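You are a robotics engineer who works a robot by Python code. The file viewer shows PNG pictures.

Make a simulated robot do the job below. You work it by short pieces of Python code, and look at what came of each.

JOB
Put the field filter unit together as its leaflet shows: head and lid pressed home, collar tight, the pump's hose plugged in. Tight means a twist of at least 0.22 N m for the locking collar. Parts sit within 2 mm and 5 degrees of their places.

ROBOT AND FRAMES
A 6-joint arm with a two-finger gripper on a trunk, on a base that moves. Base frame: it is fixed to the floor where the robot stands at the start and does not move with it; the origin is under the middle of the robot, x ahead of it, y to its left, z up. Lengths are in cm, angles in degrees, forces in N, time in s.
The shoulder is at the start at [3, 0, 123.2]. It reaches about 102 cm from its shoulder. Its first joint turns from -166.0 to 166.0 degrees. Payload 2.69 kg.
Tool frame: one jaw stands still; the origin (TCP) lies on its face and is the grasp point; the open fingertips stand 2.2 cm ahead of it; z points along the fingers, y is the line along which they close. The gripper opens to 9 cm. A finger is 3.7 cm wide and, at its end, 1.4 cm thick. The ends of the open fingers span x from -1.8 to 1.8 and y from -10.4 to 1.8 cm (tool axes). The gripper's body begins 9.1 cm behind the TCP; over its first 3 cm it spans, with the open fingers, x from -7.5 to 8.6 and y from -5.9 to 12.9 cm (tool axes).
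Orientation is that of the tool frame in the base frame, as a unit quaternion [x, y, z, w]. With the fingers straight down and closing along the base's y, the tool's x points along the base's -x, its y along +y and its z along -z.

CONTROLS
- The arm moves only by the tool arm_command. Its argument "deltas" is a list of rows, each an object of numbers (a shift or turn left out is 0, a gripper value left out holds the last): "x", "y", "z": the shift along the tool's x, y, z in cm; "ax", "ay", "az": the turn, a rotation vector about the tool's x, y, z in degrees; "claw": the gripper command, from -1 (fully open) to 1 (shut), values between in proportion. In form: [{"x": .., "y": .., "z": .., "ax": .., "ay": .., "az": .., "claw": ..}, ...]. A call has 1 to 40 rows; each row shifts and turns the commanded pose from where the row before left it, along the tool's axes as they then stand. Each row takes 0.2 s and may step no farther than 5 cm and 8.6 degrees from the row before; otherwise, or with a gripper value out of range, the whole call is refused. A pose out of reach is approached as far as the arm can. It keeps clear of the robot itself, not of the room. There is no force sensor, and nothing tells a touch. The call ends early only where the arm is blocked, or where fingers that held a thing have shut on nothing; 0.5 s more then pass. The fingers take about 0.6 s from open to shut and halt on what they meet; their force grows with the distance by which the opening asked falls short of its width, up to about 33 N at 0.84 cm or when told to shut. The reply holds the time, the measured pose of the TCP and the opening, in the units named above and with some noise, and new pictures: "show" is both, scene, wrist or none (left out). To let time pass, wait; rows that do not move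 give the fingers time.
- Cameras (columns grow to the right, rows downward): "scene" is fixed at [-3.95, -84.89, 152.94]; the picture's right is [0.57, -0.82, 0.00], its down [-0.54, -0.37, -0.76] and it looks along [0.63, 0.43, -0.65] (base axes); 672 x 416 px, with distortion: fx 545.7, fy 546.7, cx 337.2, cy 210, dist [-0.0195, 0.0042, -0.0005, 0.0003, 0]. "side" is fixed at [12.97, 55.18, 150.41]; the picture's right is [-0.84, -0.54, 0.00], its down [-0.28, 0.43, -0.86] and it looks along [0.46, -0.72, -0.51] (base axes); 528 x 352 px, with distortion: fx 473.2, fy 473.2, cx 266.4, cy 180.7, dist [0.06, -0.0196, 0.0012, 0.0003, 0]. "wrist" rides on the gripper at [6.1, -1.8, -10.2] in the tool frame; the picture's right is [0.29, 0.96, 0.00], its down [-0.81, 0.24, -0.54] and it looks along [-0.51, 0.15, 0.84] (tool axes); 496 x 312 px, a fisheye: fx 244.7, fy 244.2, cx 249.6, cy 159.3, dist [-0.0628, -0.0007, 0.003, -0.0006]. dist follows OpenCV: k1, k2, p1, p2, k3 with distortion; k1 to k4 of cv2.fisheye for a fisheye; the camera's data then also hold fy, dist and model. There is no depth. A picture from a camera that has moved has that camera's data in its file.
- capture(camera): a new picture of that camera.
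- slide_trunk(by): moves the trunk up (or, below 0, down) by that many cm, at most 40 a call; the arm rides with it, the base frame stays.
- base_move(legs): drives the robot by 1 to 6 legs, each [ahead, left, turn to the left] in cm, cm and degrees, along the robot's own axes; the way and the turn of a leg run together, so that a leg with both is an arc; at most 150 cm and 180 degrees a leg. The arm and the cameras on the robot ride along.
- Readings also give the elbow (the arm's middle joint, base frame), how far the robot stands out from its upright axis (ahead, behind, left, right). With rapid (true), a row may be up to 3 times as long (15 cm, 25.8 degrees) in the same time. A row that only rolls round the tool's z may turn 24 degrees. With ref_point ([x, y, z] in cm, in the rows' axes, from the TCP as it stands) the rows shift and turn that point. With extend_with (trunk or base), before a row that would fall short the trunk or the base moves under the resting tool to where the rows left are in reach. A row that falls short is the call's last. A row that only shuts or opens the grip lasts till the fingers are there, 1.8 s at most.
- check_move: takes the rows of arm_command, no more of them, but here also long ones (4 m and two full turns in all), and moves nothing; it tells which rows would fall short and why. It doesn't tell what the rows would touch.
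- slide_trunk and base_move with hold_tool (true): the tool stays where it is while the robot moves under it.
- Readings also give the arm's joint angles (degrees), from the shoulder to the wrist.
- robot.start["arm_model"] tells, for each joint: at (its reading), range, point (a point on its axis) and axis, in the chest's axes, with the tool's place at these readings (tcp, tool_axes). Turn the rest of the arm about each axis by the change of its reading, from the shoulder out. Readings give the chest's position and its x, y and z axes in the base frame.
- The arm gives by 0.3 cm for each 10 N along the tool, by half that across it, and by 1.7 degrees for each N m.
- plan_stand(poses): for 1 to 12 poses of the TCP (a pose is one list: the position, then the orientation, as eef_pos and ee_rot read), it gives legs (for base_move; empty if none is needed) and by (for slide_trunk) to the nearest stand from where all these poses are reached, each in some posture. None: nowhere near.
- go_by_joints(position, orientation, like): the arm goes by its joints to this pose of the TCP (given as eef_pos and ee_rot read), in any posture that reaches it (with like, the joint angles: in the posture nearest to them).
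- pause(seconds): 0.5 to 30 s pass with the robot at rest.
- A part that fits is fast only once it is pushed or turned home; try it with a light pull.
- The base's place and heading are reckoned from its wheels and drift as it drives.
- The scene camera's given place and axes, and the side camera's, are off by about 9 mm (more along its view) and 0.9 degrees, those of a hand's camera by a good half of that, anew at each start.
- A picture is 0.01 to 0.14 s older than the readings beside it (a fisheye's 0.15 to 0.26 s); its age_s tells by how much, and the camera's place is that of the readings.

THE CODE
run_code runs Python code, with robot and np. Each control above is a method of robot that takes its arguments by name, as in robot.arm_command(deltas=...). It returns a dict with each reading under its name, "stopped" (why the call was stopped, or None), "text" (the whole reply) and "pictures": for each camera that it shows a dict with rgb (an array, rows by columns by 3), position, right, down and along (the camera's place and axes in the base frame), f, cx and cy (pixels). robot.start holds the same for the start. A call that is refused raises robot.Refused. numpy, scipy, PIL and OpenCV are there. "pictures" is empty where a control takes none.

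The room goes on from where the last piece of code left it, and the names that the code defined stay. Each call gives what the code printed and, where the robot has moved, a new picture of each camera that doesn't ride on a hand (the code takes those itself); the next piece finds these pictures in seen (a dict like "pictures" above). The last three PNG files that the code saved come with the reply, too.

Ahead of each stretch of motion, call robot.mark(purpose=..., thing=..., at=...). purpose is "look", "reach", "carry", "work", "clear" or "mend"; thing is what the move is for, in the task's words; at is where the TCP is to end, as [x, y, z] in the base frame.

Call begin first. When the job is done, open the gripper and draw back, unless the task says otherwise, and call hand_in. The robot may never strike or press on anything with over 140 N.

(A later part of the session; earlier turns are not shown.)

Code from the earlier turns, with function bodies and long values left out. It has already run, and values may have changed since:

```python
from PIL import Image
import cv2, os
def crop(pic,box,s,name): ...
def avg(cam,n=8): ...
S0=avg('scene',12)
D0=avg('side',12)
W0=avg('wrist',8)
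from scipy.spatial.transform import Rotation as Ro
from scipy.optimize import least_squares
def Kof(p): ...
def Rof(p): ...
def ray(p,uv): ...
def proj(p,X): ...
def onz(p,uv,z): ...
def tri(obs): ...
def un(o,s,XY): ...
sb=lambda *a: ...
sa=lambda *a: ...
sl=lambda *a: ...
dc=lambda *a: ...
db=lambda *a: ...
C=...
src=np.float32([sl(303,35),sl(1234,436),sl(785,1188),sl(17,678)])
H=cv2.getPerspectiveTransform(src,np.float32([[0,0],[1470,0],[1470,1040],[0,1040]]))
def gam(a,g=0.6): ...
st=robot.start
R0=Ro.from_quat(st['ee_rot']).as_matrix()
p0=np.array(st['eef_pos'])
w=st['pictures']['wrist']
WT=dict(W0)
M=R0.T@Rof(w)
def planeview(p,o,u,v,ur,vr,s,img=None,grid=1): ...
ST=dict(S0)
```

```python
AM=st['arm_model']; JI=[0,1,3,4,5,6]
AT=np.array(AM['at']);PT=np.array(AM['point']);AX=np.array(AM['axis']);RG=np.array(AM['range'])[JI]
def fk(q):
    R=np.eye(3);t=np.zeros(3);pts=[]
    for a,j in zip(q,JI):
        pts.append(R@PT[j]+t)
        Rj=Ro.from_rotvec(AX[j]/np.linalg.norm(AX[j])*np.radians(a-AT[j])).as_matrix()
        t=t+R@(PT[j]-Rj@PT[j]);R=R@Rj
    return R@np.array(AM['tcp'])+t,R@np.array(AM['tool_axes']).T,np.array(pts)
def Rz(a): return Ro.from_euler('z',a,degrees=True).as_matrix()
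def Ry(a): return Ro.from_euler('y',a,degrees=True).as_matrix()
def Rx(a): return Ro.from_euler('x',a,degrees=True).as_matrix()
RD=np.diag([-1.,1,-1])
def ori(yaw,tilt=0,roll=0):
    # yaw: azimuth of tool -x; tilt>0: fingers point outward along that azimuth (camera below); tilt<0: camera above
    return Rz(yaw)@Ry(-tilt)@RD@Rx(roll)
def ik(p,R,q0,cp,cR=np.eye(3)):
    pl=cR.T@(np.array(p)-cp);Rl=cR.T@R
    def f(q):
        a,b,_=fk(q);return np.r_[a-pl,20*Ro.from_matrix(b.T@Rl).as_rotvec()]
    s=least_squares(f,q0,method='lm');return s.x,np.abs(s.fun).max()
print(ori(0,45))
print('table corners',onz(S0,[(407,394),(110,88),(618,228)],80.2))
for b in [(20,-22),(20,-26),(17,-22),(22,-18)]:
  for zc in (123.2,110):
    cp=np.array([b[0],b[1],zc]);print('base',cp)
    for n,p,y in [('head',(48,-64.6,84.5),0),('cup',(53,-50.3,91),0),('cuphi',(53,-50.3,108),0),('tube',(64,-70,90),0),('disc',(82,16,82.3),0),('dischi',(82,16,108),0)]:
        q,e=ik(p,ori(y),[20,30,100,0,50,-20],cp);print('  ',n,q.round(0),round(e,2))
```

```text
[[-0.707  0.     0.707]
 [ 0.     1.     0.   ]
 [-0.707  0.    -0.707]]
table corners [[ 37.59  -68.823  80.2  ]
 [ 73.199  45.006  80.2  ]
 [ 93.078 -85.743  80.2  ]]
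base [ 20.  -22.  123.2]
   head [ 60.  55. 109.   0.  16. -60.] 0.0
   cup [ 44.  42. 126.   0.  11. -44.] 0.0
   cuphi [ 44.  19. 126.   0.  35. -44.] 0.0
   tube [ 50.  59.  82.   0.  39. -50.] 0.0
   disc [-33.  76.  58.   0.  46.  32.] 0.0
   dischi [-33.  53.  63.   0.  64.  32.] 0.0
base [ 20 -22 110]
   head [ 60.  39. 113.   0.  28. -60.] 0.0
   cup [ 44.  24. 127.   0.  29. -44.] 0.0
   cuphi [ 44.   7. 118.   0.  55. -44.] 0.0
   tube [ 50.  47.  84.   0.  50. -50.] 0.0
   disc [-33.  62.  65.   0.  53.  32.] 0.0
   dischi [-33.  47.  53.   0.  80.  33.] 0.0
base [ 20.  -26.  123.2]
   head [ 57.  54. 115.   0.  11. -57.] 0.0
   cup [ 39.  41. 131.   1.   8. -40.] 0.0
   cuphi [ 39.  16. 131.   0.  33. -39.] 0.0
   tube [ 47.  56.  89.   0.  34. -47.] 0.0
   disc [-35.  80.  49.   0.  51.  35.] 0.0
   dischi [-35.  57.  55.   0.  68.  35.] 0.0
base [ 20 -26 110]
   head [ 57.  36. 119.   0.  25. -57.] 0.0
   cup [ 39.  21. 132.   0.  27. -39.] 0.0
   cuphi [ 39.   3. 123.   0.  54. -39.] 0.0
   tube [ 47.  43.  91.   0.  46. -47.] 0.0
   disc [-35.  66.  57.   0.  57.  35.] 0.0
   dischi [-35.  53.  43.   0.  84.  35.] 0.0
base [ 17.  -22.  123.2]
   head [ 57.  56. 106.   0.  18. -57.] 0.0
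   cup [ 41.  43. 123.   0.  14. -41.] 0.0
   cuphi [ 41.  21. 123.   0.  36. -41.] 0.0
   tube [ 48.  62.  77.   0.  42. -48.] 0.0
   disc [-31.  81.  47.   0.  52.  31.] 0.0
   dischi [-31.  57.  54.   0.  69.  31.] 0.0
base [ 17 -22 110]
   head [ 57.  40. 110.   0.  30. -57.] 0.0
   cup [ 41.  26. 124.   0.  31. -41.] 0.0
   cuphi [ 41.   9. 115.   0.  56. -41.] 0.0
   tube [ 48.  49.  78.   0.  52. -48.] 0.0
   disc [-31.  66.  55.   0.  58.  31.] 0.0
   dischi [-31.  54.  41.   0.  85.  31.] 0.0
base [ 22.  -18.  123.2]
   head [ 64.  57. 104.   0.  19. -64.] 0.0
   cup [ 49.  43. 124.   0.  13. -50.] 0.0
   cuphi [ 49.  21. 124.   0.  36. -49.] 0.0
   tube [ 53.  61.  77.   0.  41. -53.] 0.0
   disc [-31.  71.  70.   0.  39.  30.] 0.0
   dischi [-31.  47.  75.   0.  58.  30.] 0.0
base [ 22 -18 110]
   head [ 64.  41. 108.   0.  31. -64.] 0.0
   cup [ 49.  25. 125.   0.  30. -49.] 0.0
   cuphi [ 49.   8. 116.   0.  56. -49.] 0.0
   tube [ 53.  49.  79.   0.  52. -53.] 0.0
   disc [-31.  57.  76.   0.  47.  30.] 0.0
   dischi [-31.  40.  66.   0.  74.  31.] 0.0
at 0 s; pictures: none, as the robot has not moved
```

```python
r=robot.capture(camera='wrist');print({k:v for k,v in r.items() if k!='pictures'})
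for i in range(5):
    w=robot.capture(camera='wrist')['pictures']['wrist'];print(w['position'],np.array2string(w['along'],precision=5),np.array2string(w['right'],precision=5))
cp=np.array([17,-20,123.2]);q=np.array([40,40,120,-60,50,0.])
for sgn in (1,-1):
  q=np.array([40,40,100,0,70,0.])
  for d in range(0,181,20):
    R=ori(-42+sgn*d,-50);p=np.array([53,-50.3,91])-R@np.array([0,-3,1]);q,e=ik(p,R,q,cp);print(sgn*d,q.round(0),round(e,2))
def pose(p,R): return list(map(float,p))+list(map(float,Ro.from_matrix(R).as_quat()))
print(robot.plan_stand(poses=[pose((48,-62,84),RD),pose((64,-68,90),RD),pose((82,17.5,82.3),RD),pose((82,17.5,108),RD),pose((53,-48,92),RD)])['text'])
```

```text
{'stopped': None, 'text': 'taken', 'taken': ''}
[ -0.64 -47.7  121.  ] [ 0.513   0.155  -0.8443] [-0.2895  0.9573 -0.0001]
[ -0.64 -47.7  121.  ] [ 0.513   0.155  -0.8443] [-0.2895  0.9573 -0.0001]
[ -0.64 -47.7  121.  ] [ 0.513   0.155  -0.8443] [-0.2895  0.9573 -0.0001]
[ -0.64 -47.7  121.  ] [ 0.513   0.155  -0.8443] [-0.2895  0.9573 -0.0001]
[ -0.64 -47.7  121.  ] [ 0.513   0.155  -0.8443] [-0.2895  0.9573 -0.0001]
0 [40. 68. 77.  2. 86.  1.] 0.0
20 [34. 66. 81. -9. 83. -7.] 0.0
40 [ 28.  63.  88. -20.  76. -13.] 0.0
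60 [ 23.  60.  98. -33.  68. -16.] 0.0
80 [ 20.  57. 109. -49.  58. -14.] 0.0
100 [ 18.  54. 121. -71.  51.  -7.] 0.0
120 [  18.   53.  131. -100.   50.    5.] 0.0
140 [  24.   53.  140. -130.   58.   14.] 0.0
160 [  35.   55.  145. -158.   68.   10.] 0.0
180 [  50.   55.  145. -186.   70.   -3.] 0.0
0 [40. 68. 77.  2. 86.  1.] 0.0
-20 [46. 68. 77. 12. 85.  9.] 0.0
-40 [52. 66. 81. 23. 80. 16.] 0.0
-60 [57. 63. 89. 35. 72. 21.] 0.0
-80 [62. 60. 98. 48. 63. 21.] 0.0
-100 [ 66.  57. 109.  66.  55.  17.] 0.0
-120 [ 68.  54. 121.  90.  50.   7.] 0.0
-140 [ 67.  53. 132. 118.  52.  -5.] 0.0
-160 [ 61.  54. 140. 146.  61. -10.] 0.0
-180 [ 50.  55. 145. 174.  70.  -3.] 0.0
legs: [[30.0, -15.0, 0.0]]
by: 0.0
at 0 s; pictures: scene, side
```

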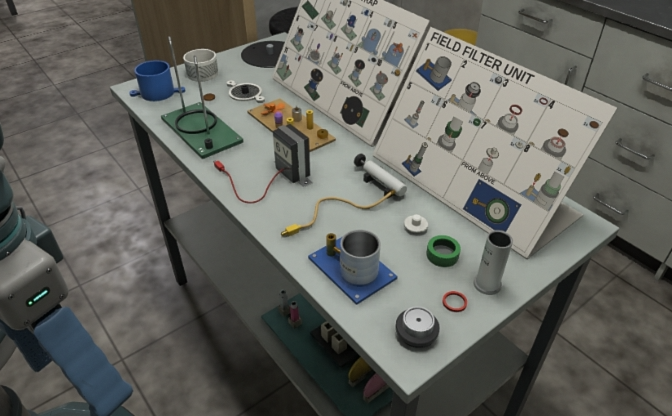

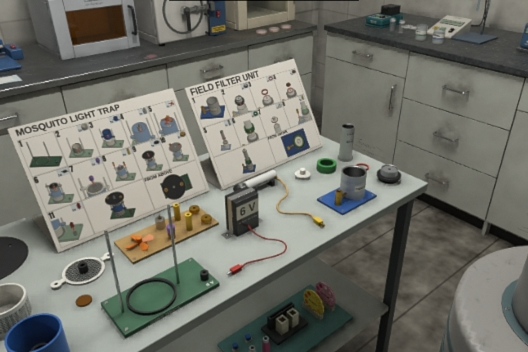

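```python
robot.mark(purpose='reach',thing='head',at=[48,-62,84.5])
r=robot.base_move(legs=[[17.5,-17.5,0]]);print(r['text'])
V={}
def look(name,n=6,fixed=False):
    p=avg('wrist',n);p['eef']=np.array(last['eef_pos']);p['rot']=np.array(last['ee_rot']);p['open']=last['opening'];p['q']=last['joint angles']
    if 'cmdp' in globals(): p['cmdp']=cmdp.copy();p['cmdR']=cmdR.copy()
    V[name]=p
    if fixed: p['S']=avg('scene',n);p['D']=avg('side',n)
    return p
last=r
w=look('v1')
R=Ro.from_quat(r['ee_rot']).as_matrix();print(R.T@(w['position']-r['eef_pos']),R.T@Rof(w))
crop(gam(w['rgb'],.8),(0,0,496,312),2,'a.png')
```

```text
time_s: 2.1
eef_pos: [22.89, -63.12, 110.53]
ee_rot: [-0.004, 1.0, 0.001, -0.002]
opening: 9.0
joint angles: [87.1, 20.4, 0.0, 117.7, -0.1, 41.9, -87.1]
elbow: [21.27, -34.81, 159.64]
trunk travel left (down, up): [-30.1, 23.9]
robot x, y, heading: [17.3, -17.52, 0.4]
stands out: [27.0, 27.0, 27.0, 56.7]
chest position: [17.45, -17.49, 123.1]
chest axes: [[1.0, 0.0065, -0.0007], [-0.0065, 1.0, 0.0025], [0.0007, -0.0025, 1.0]]
[  6.048  -1.971 -10.53 ] [[ 0.288 -0.808 -0.515]
 [ 0.958  0.243  0.155]
 [-0.    -0.538  0.843]]
at 2 s; pictures: scene, side, a.png
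```

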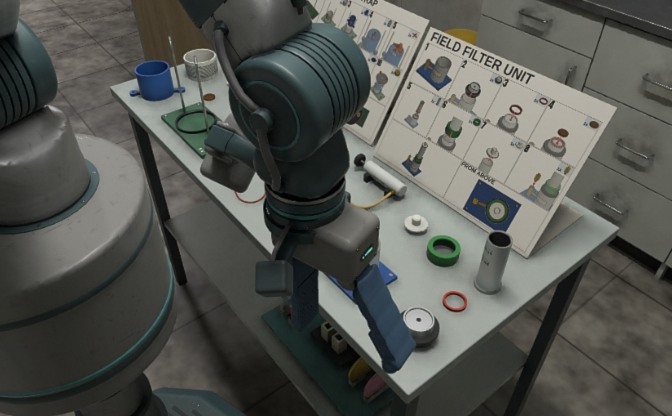

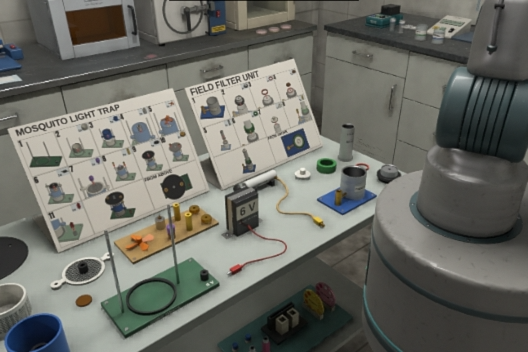

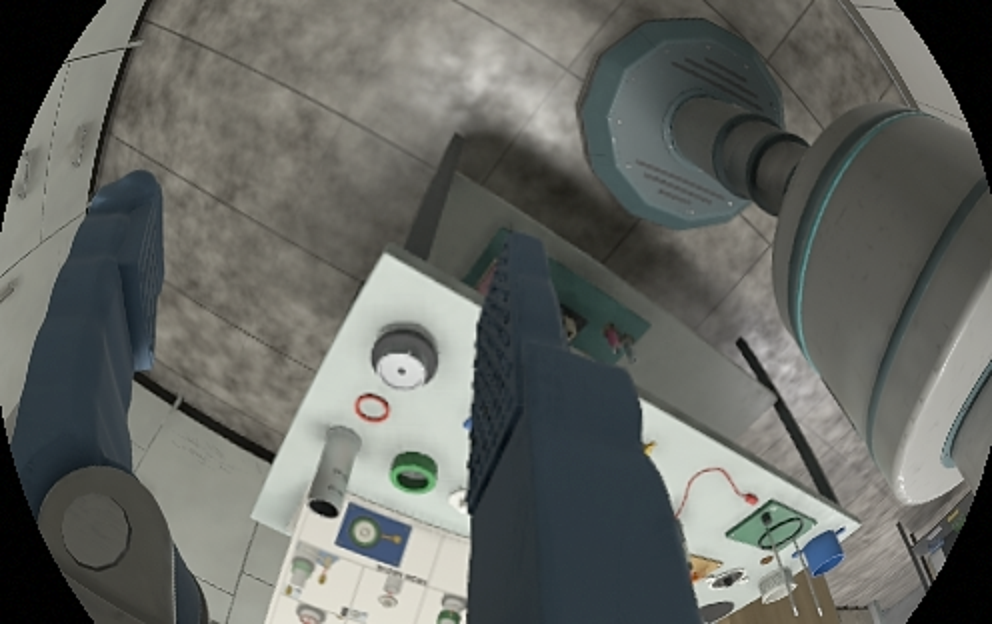

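```python
print(w['position'],np.array2string(Rof(w),precision=4))
print(np.array2string(Rof(W0),precision=4))
S1=avg('scene',10)
im=np.array(Image.fromarray(gam(S1['rgb'],.55)).crop((180,90,440,390)).resize((1040,1200),Image.BICUBIC))
Rt=Ro.from_quat(r['ee_rot']).as_matrix();pt=np.array(r['eef_pos'])
for X in [(0,0,0),(1.85,0,2.2),(-1.85,0,2.2),(6.1,-1.8,-10.2),(0,0,-9.1),(0,12.9,-11),(8.6,0,-10),(-7.5,0,-10),(1.85,-4.5,-9),(1.85,-10.4,0),(-1.85,-10.4,0),(0,0,-23.8)]:
    u=(proj(S1,pt+Rt@np.array(X))[0]+.5-(180,90))*4
    cv2.circle(im,tuple(int(a) for a in u),4,(255,0,0),-1);cv2.putText(im,str(X),tuple(int(a) for a in u),0,.45,(255,255,0),1)
Image.fromarray(im).save('a.png')
```

```text
[ 16.9  -65.16 121.08] [[-0.2957  0.8077  0.5101]
 [ 0.9553  0.248   0.1609]
 [ 0.0035  0.5349 -0.8449]]
[[-0.2894  0.8081  0.513 ]
 [ 0.9572  0.2444  0.155 ]
 [-0.0001  0.5359 -0.8443]]
at 2 s; pictures: a.png
```

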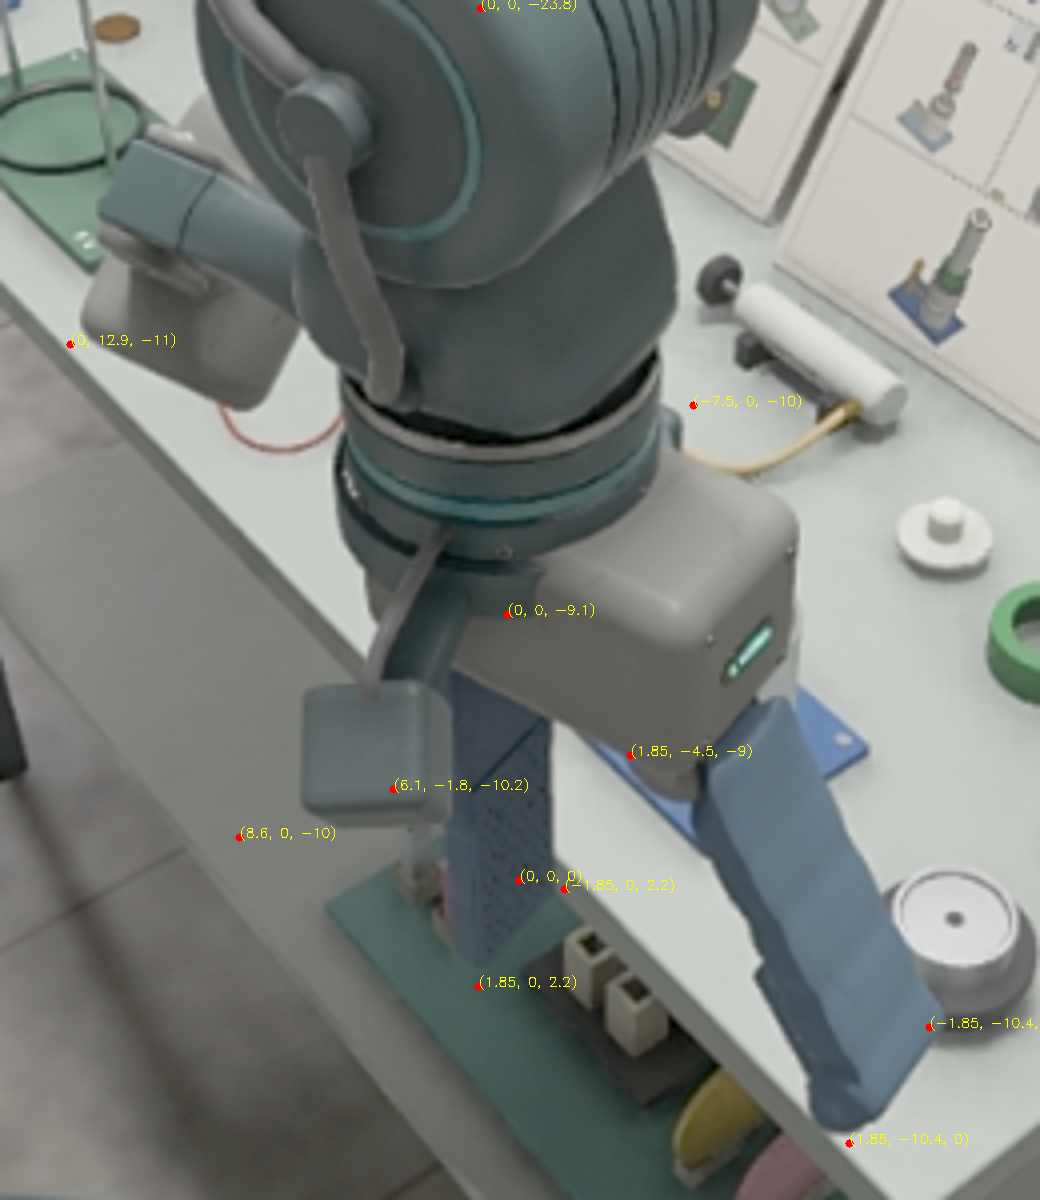

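```python
CAMP=np.array([6.1,-1.8,-10.2])
CAMR=(R0.T@Rof(W0)+Rt.T@Rof(V['v1']))/2;u_,s_,vt_=np.linalg.svd(CAMR);CAMR=u_@vt_
def toolof(w):
    R=Rof(w)@CAMR.T;return w['position']-R@CAMP,R
cmdp,cmdR=toolof(V['v1']);cmdp=(cmdp+pt)/2;cmdo=9.
V['v1']['cmdp']=cmdp.copy();V['v1']['cmdR']=cmdR.copy();V['v1']['S']=S1
LOG=[]
def claw(o): return float(np.clip(1-2*o/9,-1,1))
def plan(wps,v=3.6,wv=7.,blend=4.,ease=True):
    # wps: list of (p,R,opening); None keeps
    P=[cmdp.copy()];Rs=[cmdR.copy()];O=[cmdo]
    for w in wps:
        w=tuple(w)+(None,)*3
        P.append(P[-1] if w[0] is None else np.array(w[0],float));Rs.append(Rs[-1] if w[1] is None else w[1]);O.append(O[-1] if w[2] is None else w[2])
    rv=[Ro.from_matrix(Rs[i].T@Rs[i+1]).as_rotvec() for i in range(len(wps))]
    L=np.array([max(np.linalg.norm(P[i+1]-P[i])/v,np.degrees(np.linalg.norm(rv[i]))/wv,1e-3) for i in range(len(wps))]);cs=np.r_[0,np.cumsum(L)]
    def lin(s):
        i=min(max(np.searchsorted(cs,s)-1,0),len(L)-1);t=(s-cs[i])/L[i]
        return P[i]+(P[i+1]-P[i])*t,Rs[i]@Ro.from_rotvec(rv[i]*t).as_matrix(),O[i]+(O[i+1]-O[i])*t
    def at(s):
        p,R,o=lin(s)
        for i in range(1,len(L)):
            b=min(blend/v,L[i-1]/2,L[i]/2)
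            if b>0 and abs(s-cs[i])<b:
                t=(s-cs[i]+b)/(2*b);p=(1-t)**2*lin(cs[i]-b)[0]+2*t*(1-t)*P[i]+t*t*lin(cs[i]+b)[0]
        return p,R,o
    T=cs[-1]
    if ease and T>1.5:
        n=int(np.ceil(T+1.3));wt=np.ones(n);wt[0]=.5;wt[-1]=.4;wt[-2]=min(wt[-2],.8)
    else: n=int(np.ceil(T));wt=np.ones(n)
    return [at(s) for s in np.cumsum(wt)/wt.sum()*T]
def torows(seq):
    p,R,o=cmdp,cmdR,cmdo;rows=[]
    for a,b,c in seq:
        d=R.T@(a-p);rv=Ro.from_matrix(R.T@b).as_rotvec(degrees=True)
        row=dict(zip(('x','y','z','ax','ay','az'),map(float,np.r_[d,rv].round(4))))
        if abs(c-o)>1e-6: row['claw']=claw(c)
        rows.append(row);p,R,o=a,b,c
    return rows
def report(r):
    w=robot.capture(camera='wrist')['pictures']['wrist'];tp,tR=toolof(w)
    eR=Ro.from_quat(r['ee_rot']).as_matrix()
    LOG.append(dict(t=r['time_s'],cmdp=cmdp.copy(),cmdR=cmdR.copy(),eef=np.array(r['eef_pos']),eR=eR,tp=tp,tR=tR,q=r['joint angles'],o=r['opening'],chest=r['chest position'],cax=r['chest axes']))
    print('t',r['time_s'],'cmd',cmdp.round(2),'eef-cmd',(r['eef_pos']-cmdp).round(2),'cam-cmd',(tp-cmdp).round(2),'rot',Ro.from_matrix(eR@cmdR.T).as_rotvec(degrees=True).round(2),Ro.from_matrix(tR@cmdR.T).as_rotvec(degrees=True).round(2),'open',r['opening'],'q',r['joint angles'],'chest',r['chest position'],'STOP' if r['stopped'] else '',r['stopped'] or '')
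def run(seq):
    global cmdp,cmdR,cmdo,last
    for i in range(0,len(seq),40):
        s=seq[i:i+40];r=robot.arm_command(deltas=torows(s));last=r
        cmdp,cmdR,cmdo=s[-1][0].copy(),s[-1][1].copy(),s[-1][2]
        report(r)
        if r['stopped']: print(r['text']);raise RuntimeError('stopped')
    return r
def go(*wps,**k): return run(plan(wps,**k))
def chk(*wps,**k): print(robot.check_move(deltas=torows(plan(wps,**k))[:40])['text'])
def grip(o):
    global cmdo,last
    r=robot.arm_command(deltas=[{'claw':claw(o)}]);cmdo=o;last=r;report(r);return r
def show(p,name='a.png',box=None,s=2.5,g=.8): crop(gam(p['rgb'],g),box or (0,0,p['rgb'].shape[1],p['rgb'].shape[0]),s,name)
go(((40,-62,101),ori(0),7.5))
show(look('v2',fixed=True),'a.png')
go(((47.5,-61.5,92),ori(0),6.8))
show(look('v3',fixed=True),'b.png')
print(last['text'])
```

```text
t 4.6 cmd [ 40. -62. 101.] eef-cmd [0.04 0.08 0.24] cam-cmd [ 0.15 -0.02  0.36] rot [-0.   -0.11  0.23] [ 0.01 -0.18  0.18] open 7.46 q [66.6, 33.3, 0.0, 115.1, 0.2, 31.4, -66.7] chest [17.45, -17.4, 123.21]  
t 6.2 cmd [ 47.5 -61.5  92. ] eef-cmd [ 0.08 -0.01  0.16] cam-cmd [ 0.25 -0.19  0.28] rot [-0.34  0.11  0.  ] [-0.31  0.08 -0.21] open 6.73 q [58.7, 46.4, 0.0, 108.3, -0.6, 24.8, -57.7] chest [17.58, -17.52, 123.16]  
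time_s: 6.2
eef_pos: [47.58, -61.51, 92.16]
ee_rot: [0.0, 1.0, -0.003, -0.001]
opening: 6.73
joint angles: [58.7, 46.4, 0.0, 108.3, -0.6, 24.8, -57.7]
elbow: [37.15, -44.5, 148.35]
joints allow a turn about the tool's z of: [230.0, -110.0]
trunk travel left (down, up): [-30.1, 23.9]
robot x, y, heading: [17.28, -17.51, 0.4]
stands out: [38.9, 27.0, 27.0, 53.2]
chest position: [17.58, -17.52, 123.16]
chest axes: [[1.0, 0.0065, -0.0019], [-0.0065, 1.0, 0.0026], [0.0019, -0.0026, 1.0]]
at 6 s; pictures: scene, side, a.png, b.png
```

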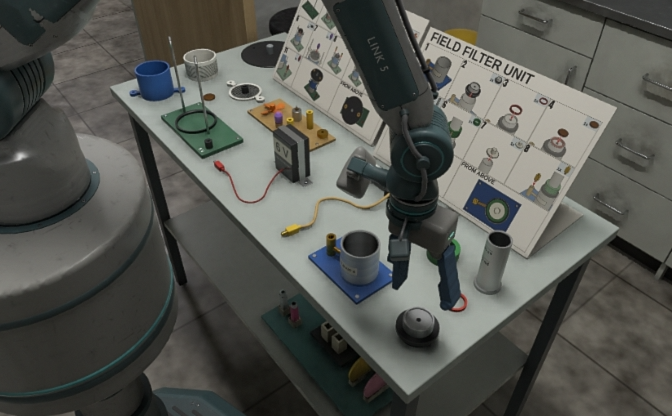

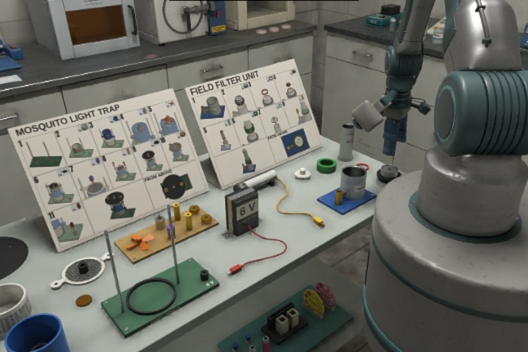

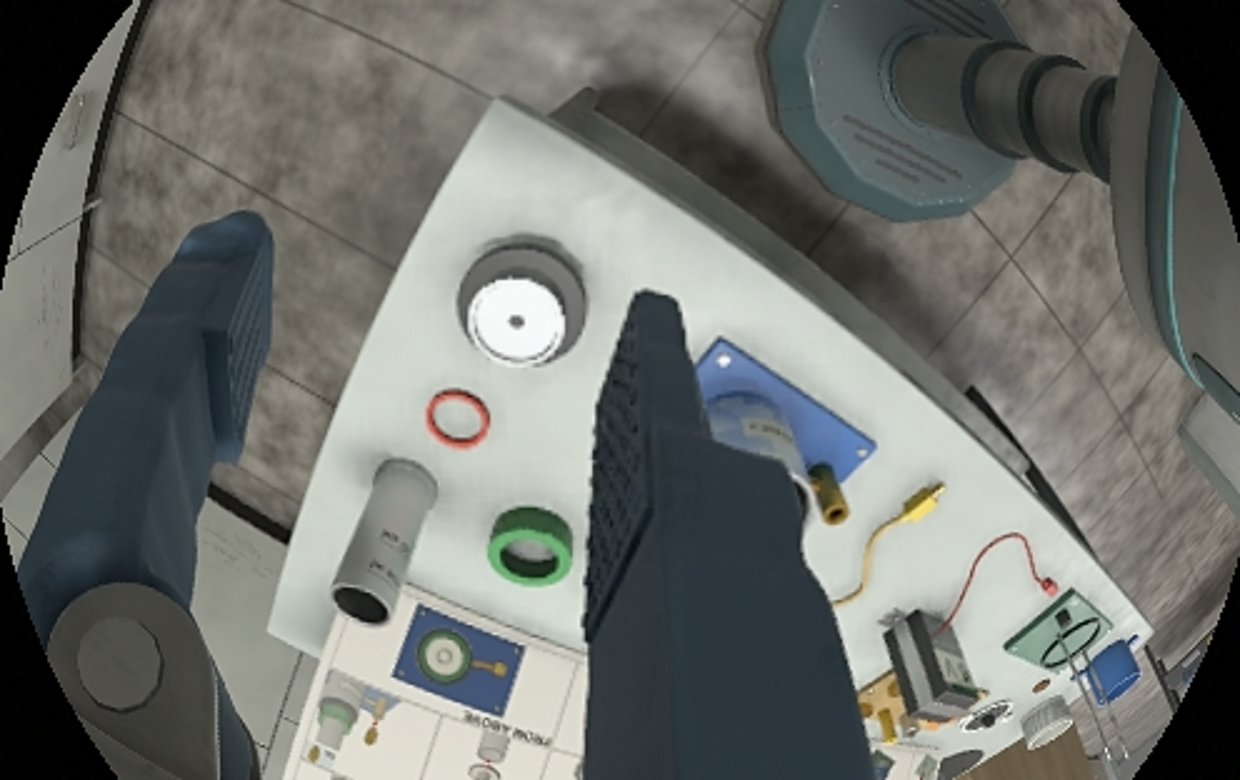

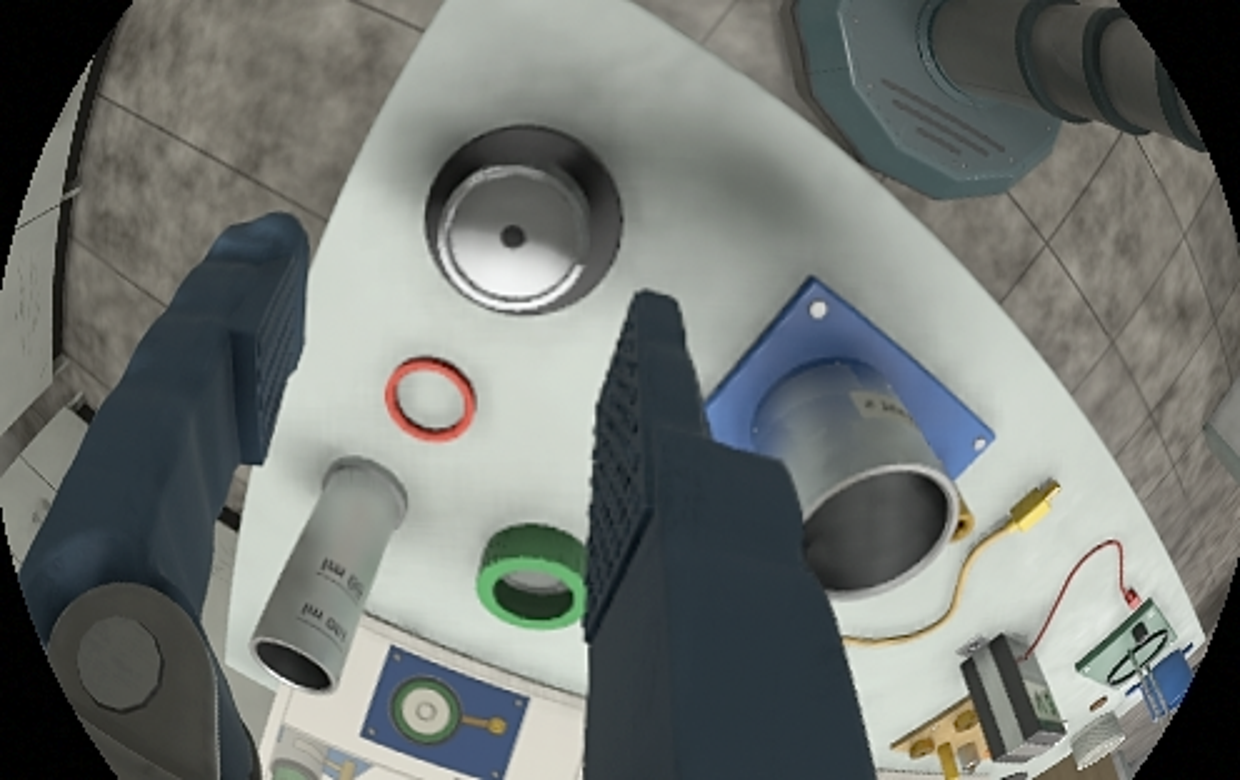

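```python
for l in LOG:
    a,b,_=fk(np.array(l['q'])[JI]);cR=np.array(l['cax']).T
    print(cR@a+np.array([17.5,-17.47,123.17]),l['tp'],l['eef'],Ro.from_matrix(cR@b@l['tR'].T).as_rotvec(degrees=True))
u25=lambda *a:un((0,0),2.5,a);u2=lambda *a:un((0,0),2,a);u7=lambda *a:un((80,150),7,a)
V['v0']=W0;V['S']=S0;V['D']=D0
OB={'v2':dict(head=u25(516,321),ring=u25(457,418),tube=u25(361,602),collar=u25(529,556),scB=u25(724,360),scA=u25(862,452),plateB=u25(720,338),plateA=u25(877,444),port=u25(836,515),tFR=u25(498,96),tBR=u25(268,631),tFL=u25(1155,636),disc=u25(1041,686),lfBR=u25(401,583)),
'v3':dict(head=u25(512,236),ring=u25(430,399),tube=u25(293,665),collar=u25(533,592),scB=u25(818,309),scA=u25(979,443),plateB=u25(811,277),plateA=u25(996,436),disc=u25(1099,703),tBR=u25(226,663)),
'v1':dict(head=u2(401,371),ring=u2(372,407),tube=u2(324,508),collar=u2(414,478),tFR=u2(388,252),tBR=u2(252,517),tFL=u2(860,523),disc=u2(767,561)),
'v0':dict(head=u7(320,488),ring=u7(309,559),tube=u7(188,820),collar=u7(452,752),scB=u7(632,523),scA=u7(924,655),plateB=u7(625,498),plateA=u7(955,645),port=u7(850,768),tFR=u7(235,181),tBR=u7(102,812),cup=u7(662,770)),
'S':{k:v[0] for k,v in C.items()},'D':{k:v[1] for k,v in C.items()}}
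OB['S'].update(scA=sb(222,578),scB=sb(436,781),tFL=sa(50,335),tBR=sl(1246,1042))
OB['D'].update(scA=dc(811,802),scB=dc(962,723),tFR=dc(1240,664))
def mosaic(items,R=9,s=8,cols=9):
    tiles=[]
    for p,uv,t in items:
        M=np.array([[1/s,0,uv[0]-R+.5/s],[0,1/s,uv[1]-R+.5/s]])
        a=cv2.warpAffine(gam(p['rgb'],.8),M,(2*R*s,2*R*s),flags=cv2.INTER_CUBIC|cv2.WARP_INVERSE_MAP)
        cv2.drawMarker(a,(R*s,R*s),(255,0,0),cv2.MARKER_CROSS,10,1);cv2.putText(a,t,(2,12),0,.45,(255,0,255),1);tiles.append(a)
    while len(tiles)%cols: tiles.append(tiles[0]*0)
    return np.vstack([np.hstack(tiles[i:i+cols]) for i in range(0,len(tiles),cols)])
OB['S']['tFR']=np.array([407,394.])
Image.fromarray(mosaic([(V[v],uv,v+' '+k) for v in ('v0','v1','v2','v3') for k,uv in OB[v].items()])).save('a.png')
Image.fromarray(mosaic([(V[v],uv,v+' '+k) for v in ('S','D') for k,uv in OB[v].items()])).save('b.png')
```

```text
[ 40.069 -61.674 101.325] [ 40.147 -62.02  101.36 ] [ 40.04 -61.92 101.24] [-0.141  0.061  0.128]
[ 47.553 -61.379  92.331] [ 47.752 -61.687  92.282] [ 47.58 -61.51  92.16] [-0.234 -0.054  0.129]
at 6 s; pictures: a.png, b.png
```

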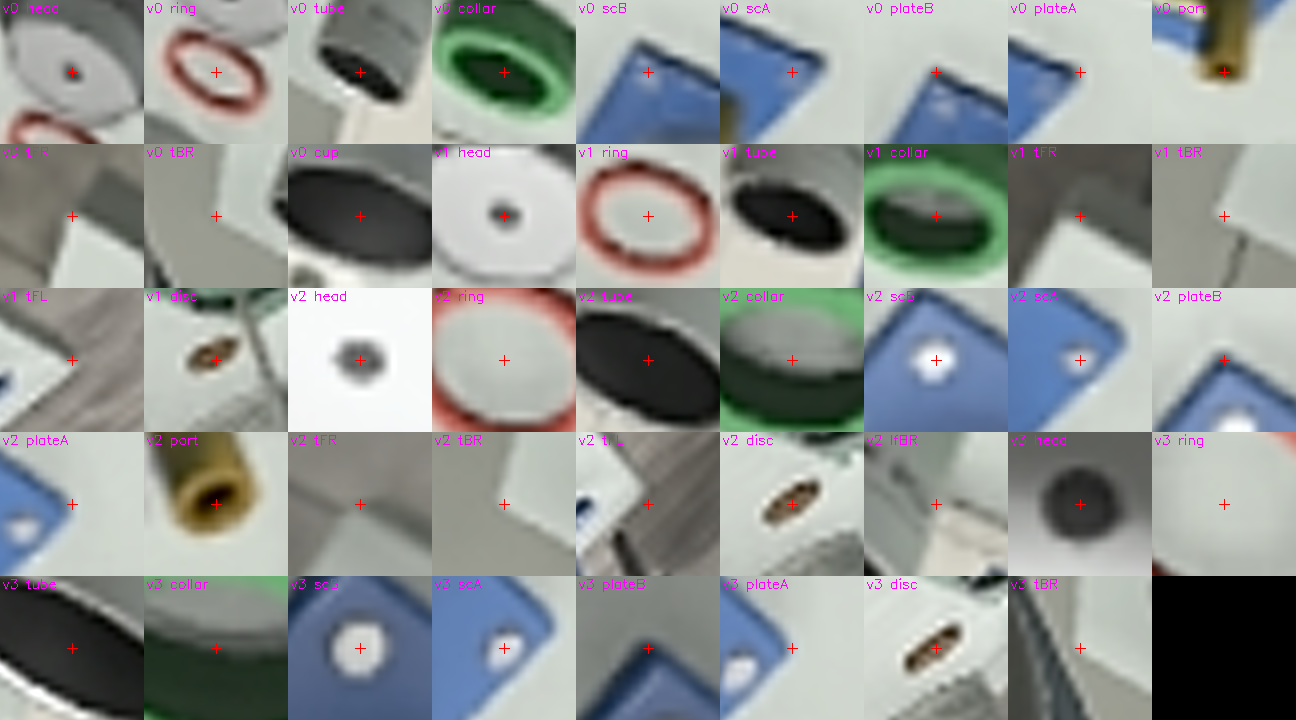

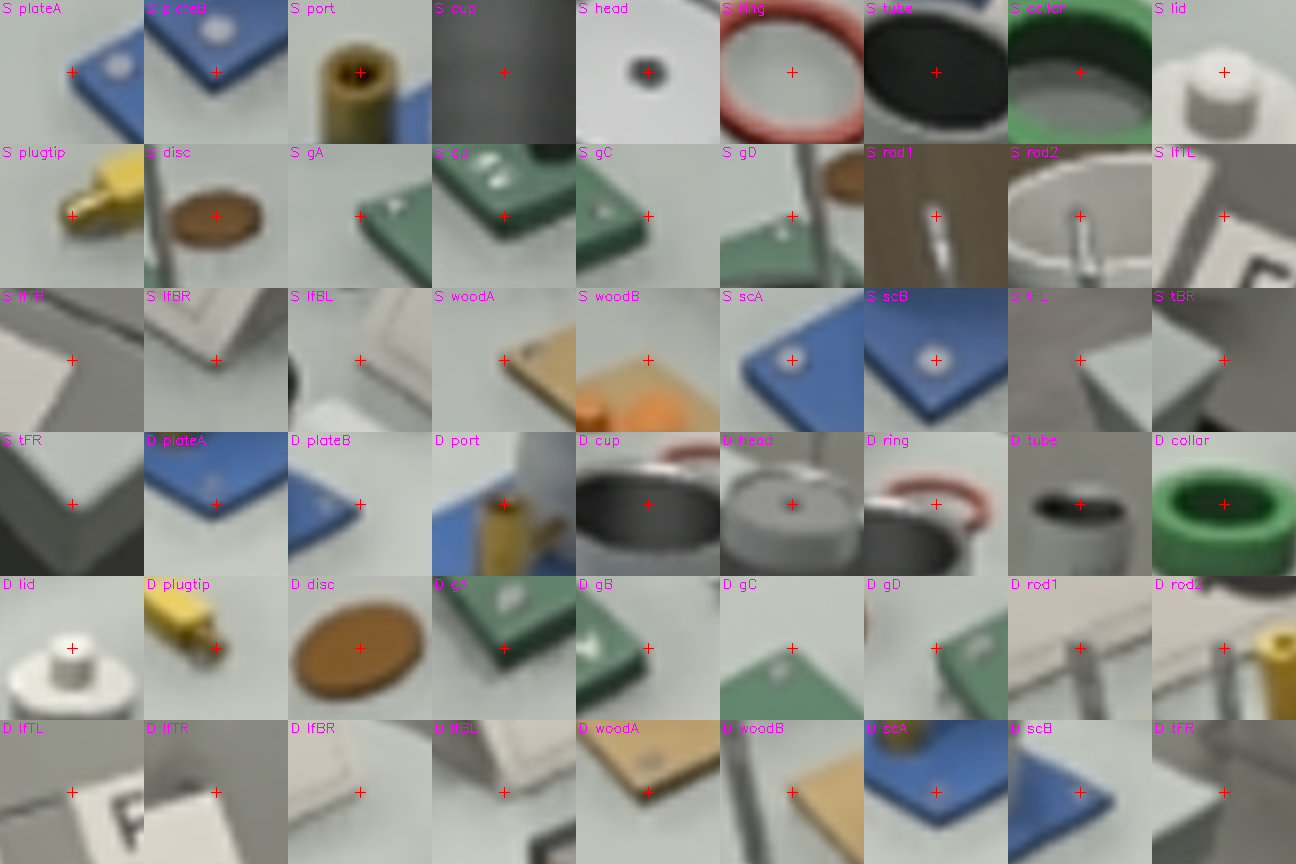

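```python
def mk(p,pos,R):
    q={k:p[k] for k in p if k not in('position','right','down','along')};q['position']=pos;q['right'],q['down'],q['along']=R.T;return q
def rv(a): return Ro.from_rotvec(np.radians(a)).as_matrix()
def wcam(p,tp,tR,he): return mk(p,tp+tR@(CAMP+he[:3]),tR@rv(he[3:])@CAMR)
LM={};DV={};HE=np.zeros(6);TOB=[] # TOB: (view, cam 'S'/'D'/'W', toolpoint name, uv)
TP={}
def tool(v,d=None):
    d=DV.get(v,np.zeros(6)) if d is None else d
    tp,tR=toolof(V[v]);return tp+d[:3],rv(d[3:])@tR
def cam(v,d=None,he=None):
    d=DV.get(v,np.zeros(6)) if d is None else d;he=HE if he is None else he
    if v in('S','D'): return mk(V[v],V[v]['position']+d[:3],rv(d[3:])@Rof(V[v]))
    return wcam(V[v],*tool(v,d),he)
def BA(verbose=True):
    global HE
    names=[k for k in dict.fromkeys(k for v in OB for k in OB[v]) if sum(k in OB[v] for v in OB)>1];vs=list(OB);tn=list(TP)
    for k in names:
        if k not in LM: LM[k]=tri([(cam(v),OB[v][k]) for v in OB if k in OB[v]])[0]
    x0=np.r_[HE,np.concatenate([DV.get(v,np.zeros(6)) for v in vs]),np.concatenate([LM[k] for k in names]+[TP[k][0] for k in tn])]
    def unp(x):
        n=6+6*len(vs);X=x[n:].reshape(-1,3);return x[:6],dict(zip(vs,x[6:n].reshape(-1,6))),dict(zip(names+tn,X))
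    def f(x,pr=False):
        he,dv,lm=unp(x);r=[he/np.array([.3,.3,.35,.35,.35,.35])];cs={}
        for v in vs:
            sg=[.7]*3+[.6]*3 if v in 'SD' else [.3,.3,.1,.12,.12,.4] if v=='v0' else [.06]*3+[.1]*3
            r.append(dv[v]/sg);c=cs[v]=cam(v,dv[v],he);ks=[k for k in OB[v] if k in lm]
            if not ks: continue
            e=proj(c,[lm[k] for k in ks])-np.array([OB[v][k] for k in ks]);r.append(e.ravel()/.35)
            if pr: print(v,dv[v].round(2),'rms',np.sqrt((e**2).mean()).round(2),[(k,a.round(1)) for k,a in zip(ks,e) if abs(a).max()>.7])
        for v,c,k,uv in TOB:
            tp,tR=tool(v,dv[v]);e=proj(cs[v if c=='W' else c],tp+tR@lm[k])[0]-uv;r.append(e/.6)
            if pr: print(v,c,k,e.round(2))
        for k in tn: r.append((lm[k]-TP[k][0])/TP[k][1])
        for g in (('tFR','tBR','tFL'),('scA','scB'),('gA','gB','gC','gD'),('lfTL','lfTR')):
            z=np.array([lm[k][2] for k in g]);r.append((z-z.mean())/.05)
        return np.concatenate(r)
    s=least_squares(f,x0,loss='soft_l1');he,dv,lm=unp(s.x);HE=he.copy();DV.update(dv);LM.update(lm)
    if verbose:
        sd=np.sqrt(np.diag(np.linalg.inv(s.jac.T@s.jac)));print('HE',HE,sd[:6]);f(s.x,True)
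        for k in lm: print(k,lm[k].round(2),end='; ')
BA()
def over(p,curves,box,s,g=.6,pts=()):
    im=np.array(Image.fromarray(gam(p['rgb'],g)).crop(box).resize((int((box[2]-box[0])*s),int((box[3]-box[1])*s)),Image.BICUBIC))
    cols=[(255,0,0),(0,255,0),(255,255,0),(0,255,255),(255,0,255),(255,128,0)]
    for i,X in enumerate(curves):
        u=(proj(p,X)+.5-box[:2])*s-.5
        if len(u)>20:
            for a in u: cv2.circle(im,tuple(int(b) for b in np.round(a*16)),16,cols[i%6],-1,cv2.LINE_AA,4)
        else: cv2.polylines(im,[np.round(u*16).astype(np.int32)],False,cols[i%6],1,cv2.LINE_AA,4)
    for X in pts:
        u=(proj(p,X)[0]+.5-box[:2])*s;cv2.drawMarker(im,tuple(int(b) for b in u),(255,0,0),cv2.MARKER_CROSS,10,1)
    return im
def fx(v,c):
    q=cam(c);q['rgb']=V[v][c]['rgb'];q['f32']=V[v][c]['f32'];return q
def boxat(p,X,w,h=None):
    h=h or w;u=proj(p,X)[0];return (int(u[0]-w/2),int(u[1]-h/2),int(u[0]-w/2)+w,int(u[1]-h/2)+h)
def save(a,n): Image.fromarray(a).save(n)
FACE=np.array([(1.85,0,-4),(1.85,0,2.2),(-1.85,0,2.2),(-1.85,0,-4)])
def T2W(v,X): tp,tR=tool(v);return tp+np.array(X,float)@tR.T
ims=[]
for v,c in [('v0','S'),('v1','S'),('v2','S'),('v3','S'),('v3','D'),('v3','W')]:
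    p=cam(v) if c=='W' else cam('S') if v=='v0' else fx(v,c)
    ims.append(over(p,[T2W(v,FACE)],boxat(p,T2W(v,(0,0,1)),80 if c!='W' else 120),6 if c!='W' else 4,.5))
save(np.vstack([np.hstack(ims[:3]),np.hstack(ims[3:])]),'a.png')
```

```text
HE [-0.016 -0.065  0.236 -0.183  0.021  0.01 ] [0.284 0.274 0.389 0.137 0.139 0.188]
v2 [ 0.   -0.02 -0.01 -0.1   0.05  0.01] rms 3.35 [('plateA', array([-0.1,  0.7])), ('tFL', array([-0.2, -1.6])), ('lfBR', array([-15.4,  -8.5]))]
v3 [-0.04 -0.   -0.02 -0.    0.04 -0.02] rms 0.21 []
v1 [ 0.03  0.02  0.02  0.02 -0.09  0.01] rms 0.4 [('disc', array([-0.1, -0.8]))]
v0 [ 0.1   0.1   0.02  0.14 -0.02  0.07] rms 0.34 [('plateA', array([-0.1,  0.7]))]
S [ 0.58  0.11  0.37 -0.62  0.42  0.06] rms 0.29 [('plateB', array([0.1, 1.6])), ('collar', array([0.4, 0.8]))]
D [-0.78  0.23  0.54  0.03 -0.49  0.03] rms 0.21 [('lfBR', array([-0.7, -0.2]))]
head [ 47.98 -65.37  83.74]; ring [ 57.1  -67.78  80.7 ]; tube [ 64.05 -70.73  91.48]; collar [ 65.96 -61.1   82.58]; scB [ 48.26 -53.68  81.12]; scA [ 51.84 -42.    81.13]; plateB [ 47.19 -54.32  80.83]; plateA [ 51.16 -41.09  81.02]; port [ 54.21 -44.12  85.31]; tFR [ 37.52 -69.48  80.3 ]; tBR [ 92.73 -86.43  80.32]; tFL [71.82 42.19 80.31]; disc [82.87 15.36 80.85]; lfBR [ 74.29 -74.16  80.54]; cup [ 53.03 -51.01  88.31]; lid [ 69.99 -53.17  82.88]; plugtip [ 53.08 -33.49  80.97]; gA [68.36 17.52 81.37]; gB [62.29 -2.93 81.38]; gC [72.58 -5.98 81.41]; gD [78.75 14.47 81.45]; rod1 [ 72.96  13.89 101.07]; rod2 [ 69.28   1.96 101.14]; lfTL [ 99.32 -37.98 106.98]; lfTR [ 87.98 -78.3  106.99]; lfBL [ 85.4  -34.    80.64]; woodA [82.82  1.84 81.04]; woodB [92.35 -0.91 80.97];
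at 6 s; pictures: a.png
```

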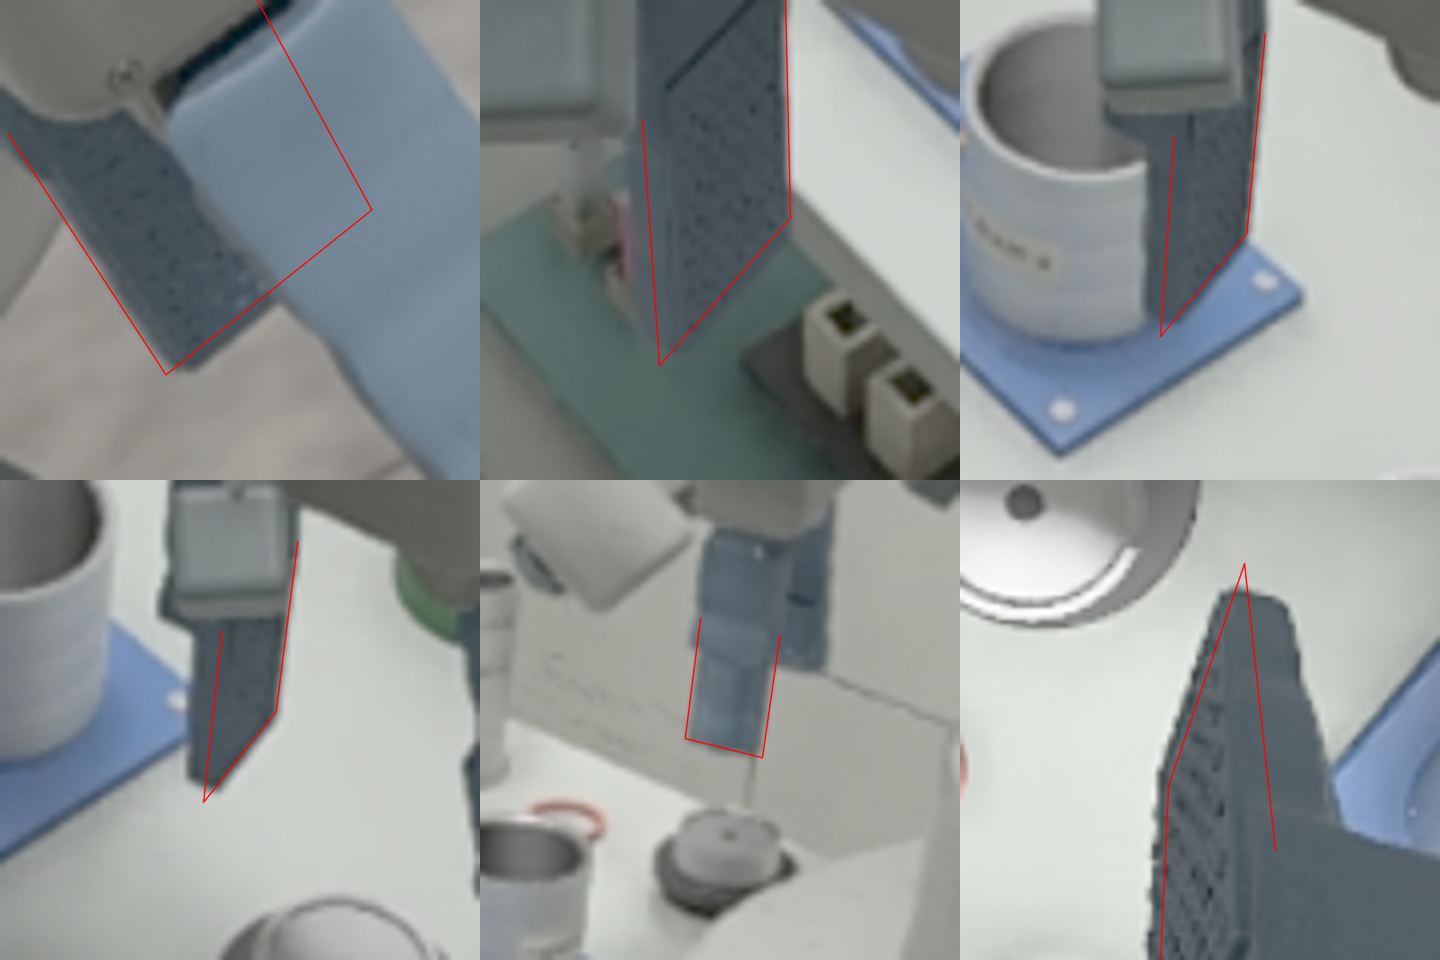

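```python
from scipy.ndimage import map_coordinates, gaussian_filter1d
del OB['v2']['lfBR']
for v in OB:
    for k in('plateA','plateB'): OB[v].pop(k,None)
BA(False)
def circ(c,r,n=72,R=None,a0=0,a1=360):
    a=np.radians(np.linspace(a0,a1,n,endpoint=False));X=np.c_[np.cos(a),np.sin(a),0*a]*r
    return np.array(c)+(X if R is None else X@R.T)
def edges(p,X,Xt,w=2.,thr=4,mask=None):
    u=proj(p,X);t=proj(p,Xt)-u;t/=np.linalg.norm(t,axis=1)[:,None];n=np.c_[t[:,1],-t[:,0]]
    s=np.arange(-w-1.5,w+1.51,.125);Pn=u[:,None]+n[:,None]*s[None,:,None]
    I=np.stack([map_coordinates(p['f32'][...,c],[Pn[...,1],Pn[...,0]],order=3,mode='nearest') for c in range(3)],-1)
    G=np.linalg.norm(gaussian_filter1d(I,3,axis=1,order=1),axis=-1)*8
    G[:,abs(s)>w]=0;i=G.argmax(1);ok=(G.max(1)>thr)&(abs(s[i])<w-.1);e=u+n*s[i][:,None]
    h,wd=p['rgb'].shape[:2];ok&=(e[:,0]>1)&(e[:,0]<wd-2)&(e[:,1]>1)&(e[:,1]<h-2)
    if mask is not None: ok&=~mask[np.clip(e[:,1].round().astype(int),0,h-1),np.clip(e[:,0].round().astype(int),0,wd-1)]
    return e[ok],n[ok],ok
FM=np.zeros((312,496),np.uint8)
cv2.fillPoly(FM,[(np.array([(636,288),(678,292),(712,436),(785,458),(808,510),(804,550),(845,630),(875,780),(584,780),(584,530),(596,400)])/2.5).astype(np.int32)],1)
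FM=cv2.dilate(FM,np.ones((5,5)))>0
def fitc(cams,c,r,fix='',arcs=None,ws=(2.5,1.5,1.2),n=90,pr=True,R=None):
    x=np.r_[c,r].astype(float);free=[i for i,a in enumerate('xyzr') if a not in fix]
    for w in ws:
        E=[]
        for i,p in enumerate(cams):
            al=arcs[i] if arcs and arcs[i] else [(0,360)]
            if not isinstance(al,list): al=[al]
            A=np.radians(np.concatenate([np.arange(a,b,360/n) for a,b in al]));U=np.c_[np.cos(A),np.sin(A),0*A];Tn=np.c_[-np.sin(A),np.cos(A),0*A]
            if R is not None: U=U@R.T;Tn=Tn@R.T
            X=x[:3]+x[3]*U;e,nn,ok=edges(p,X,X+.01*Tn,w,mask=FM if p['model']=='fisheye' else None);E.append((p,U[ok],e,nn))
        def f(y):
            z=x.copy();z[free]=y;return np.concatenate([((proj(p,z[:3]+z[3]*U)-e)*nn).sum(1) for p,U,e,nn in E])
        s=least_squares(f,x[free],loss='cauchy',f_scale=.3);x[free]=s.x
    if pr: print('fit',x.round(3),'mad',np.median(abs(s.fun)).round(2),'n',[len(a[1]) for a in E])
    return x
c2,c3,cS,cD,c1=cam('v2'),cam('v3'),cam('S'),cam('D'),cam('v1')
F={}
F['boss']=fitc([c2,c3,cS],LM['head']+(0,0,.1),2.3)
F['hole']=fitc([c2,c3,cS],LM['head'],.35)
F['flange']=fitc([c2,c3,cS],LM['head']-(0,0,1.8),3.45,arcs=[[(60,120),(240,300)],[(60,120),(240,300)],[(80,130),(270,320)]])
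F['ringo']=fitc([c2,c3,cS],LM['ring'],2.05)
F['ringi']=fitc([c2,c3,cS],LM['ring'],1.6)
F['cupi']=fitc([c3,cS,cD],LM['cup'],3.05,ws=(1.5,1,1))
F['cupo']=fitc([c3,cS,cD],LM['cup'],3.4,ws=(1.2,1,1))
F['tubei']=fitc([c2,c3,cS,cD],LM['tube'],1.7,ws=(1.5,1,1))
F['coli']=fitc([c2,c3,cS,cD],LM['collar'],2.0)
F['colo']=fitc([c2,c3,cS,cD],LM['collar'],3.0)
cv=[circ(x[:3],x[3]) for x in F.values()]
save(over(c3,cv,(90,30,410,290),4.5),'a.png');save(over(cS,cv,(300,200,530,360),6),'b.png')
```

```text
fit [ 47.893 -65.386  83.898   2.345] mad 0.32 n [88, 84, 90]
fit [ 48.008 -65.343  83.686   0.385] mad 0.17 n [90, 90, 90]
fit [ 47.98  -65.34   82.173   3.499] mad 0.18 n [30, 30, 26]
fit [ 57.154 -67.748  80.422   2.068] mad 0.21 n [76, 87, 90]
fit [ 57.13  -67.797  80.398   1.701] mad 0.29 n [81, 79, 84]
fit [ 53.127 -50.923  88.176   3.006] mad 0.13 n [64, 78, 86]
fit [ 52.891 -50.937  88.437   3.301] mad 0.24 n [39, 36, 68]
fit [ 64.032 -70.703  91.576   1.723] mad 0.25 n [87, 89, 90, 77]
fit [ 65.984 -61.087  82.813   2.076] mad 0.19 n [89, 90, 90, 90]
fit [ 65.982 -61.079  82.793   2.977] mad 0.22 n [90, 69, 90, 55]
at 6 s; pictures: a.png, b.png
```

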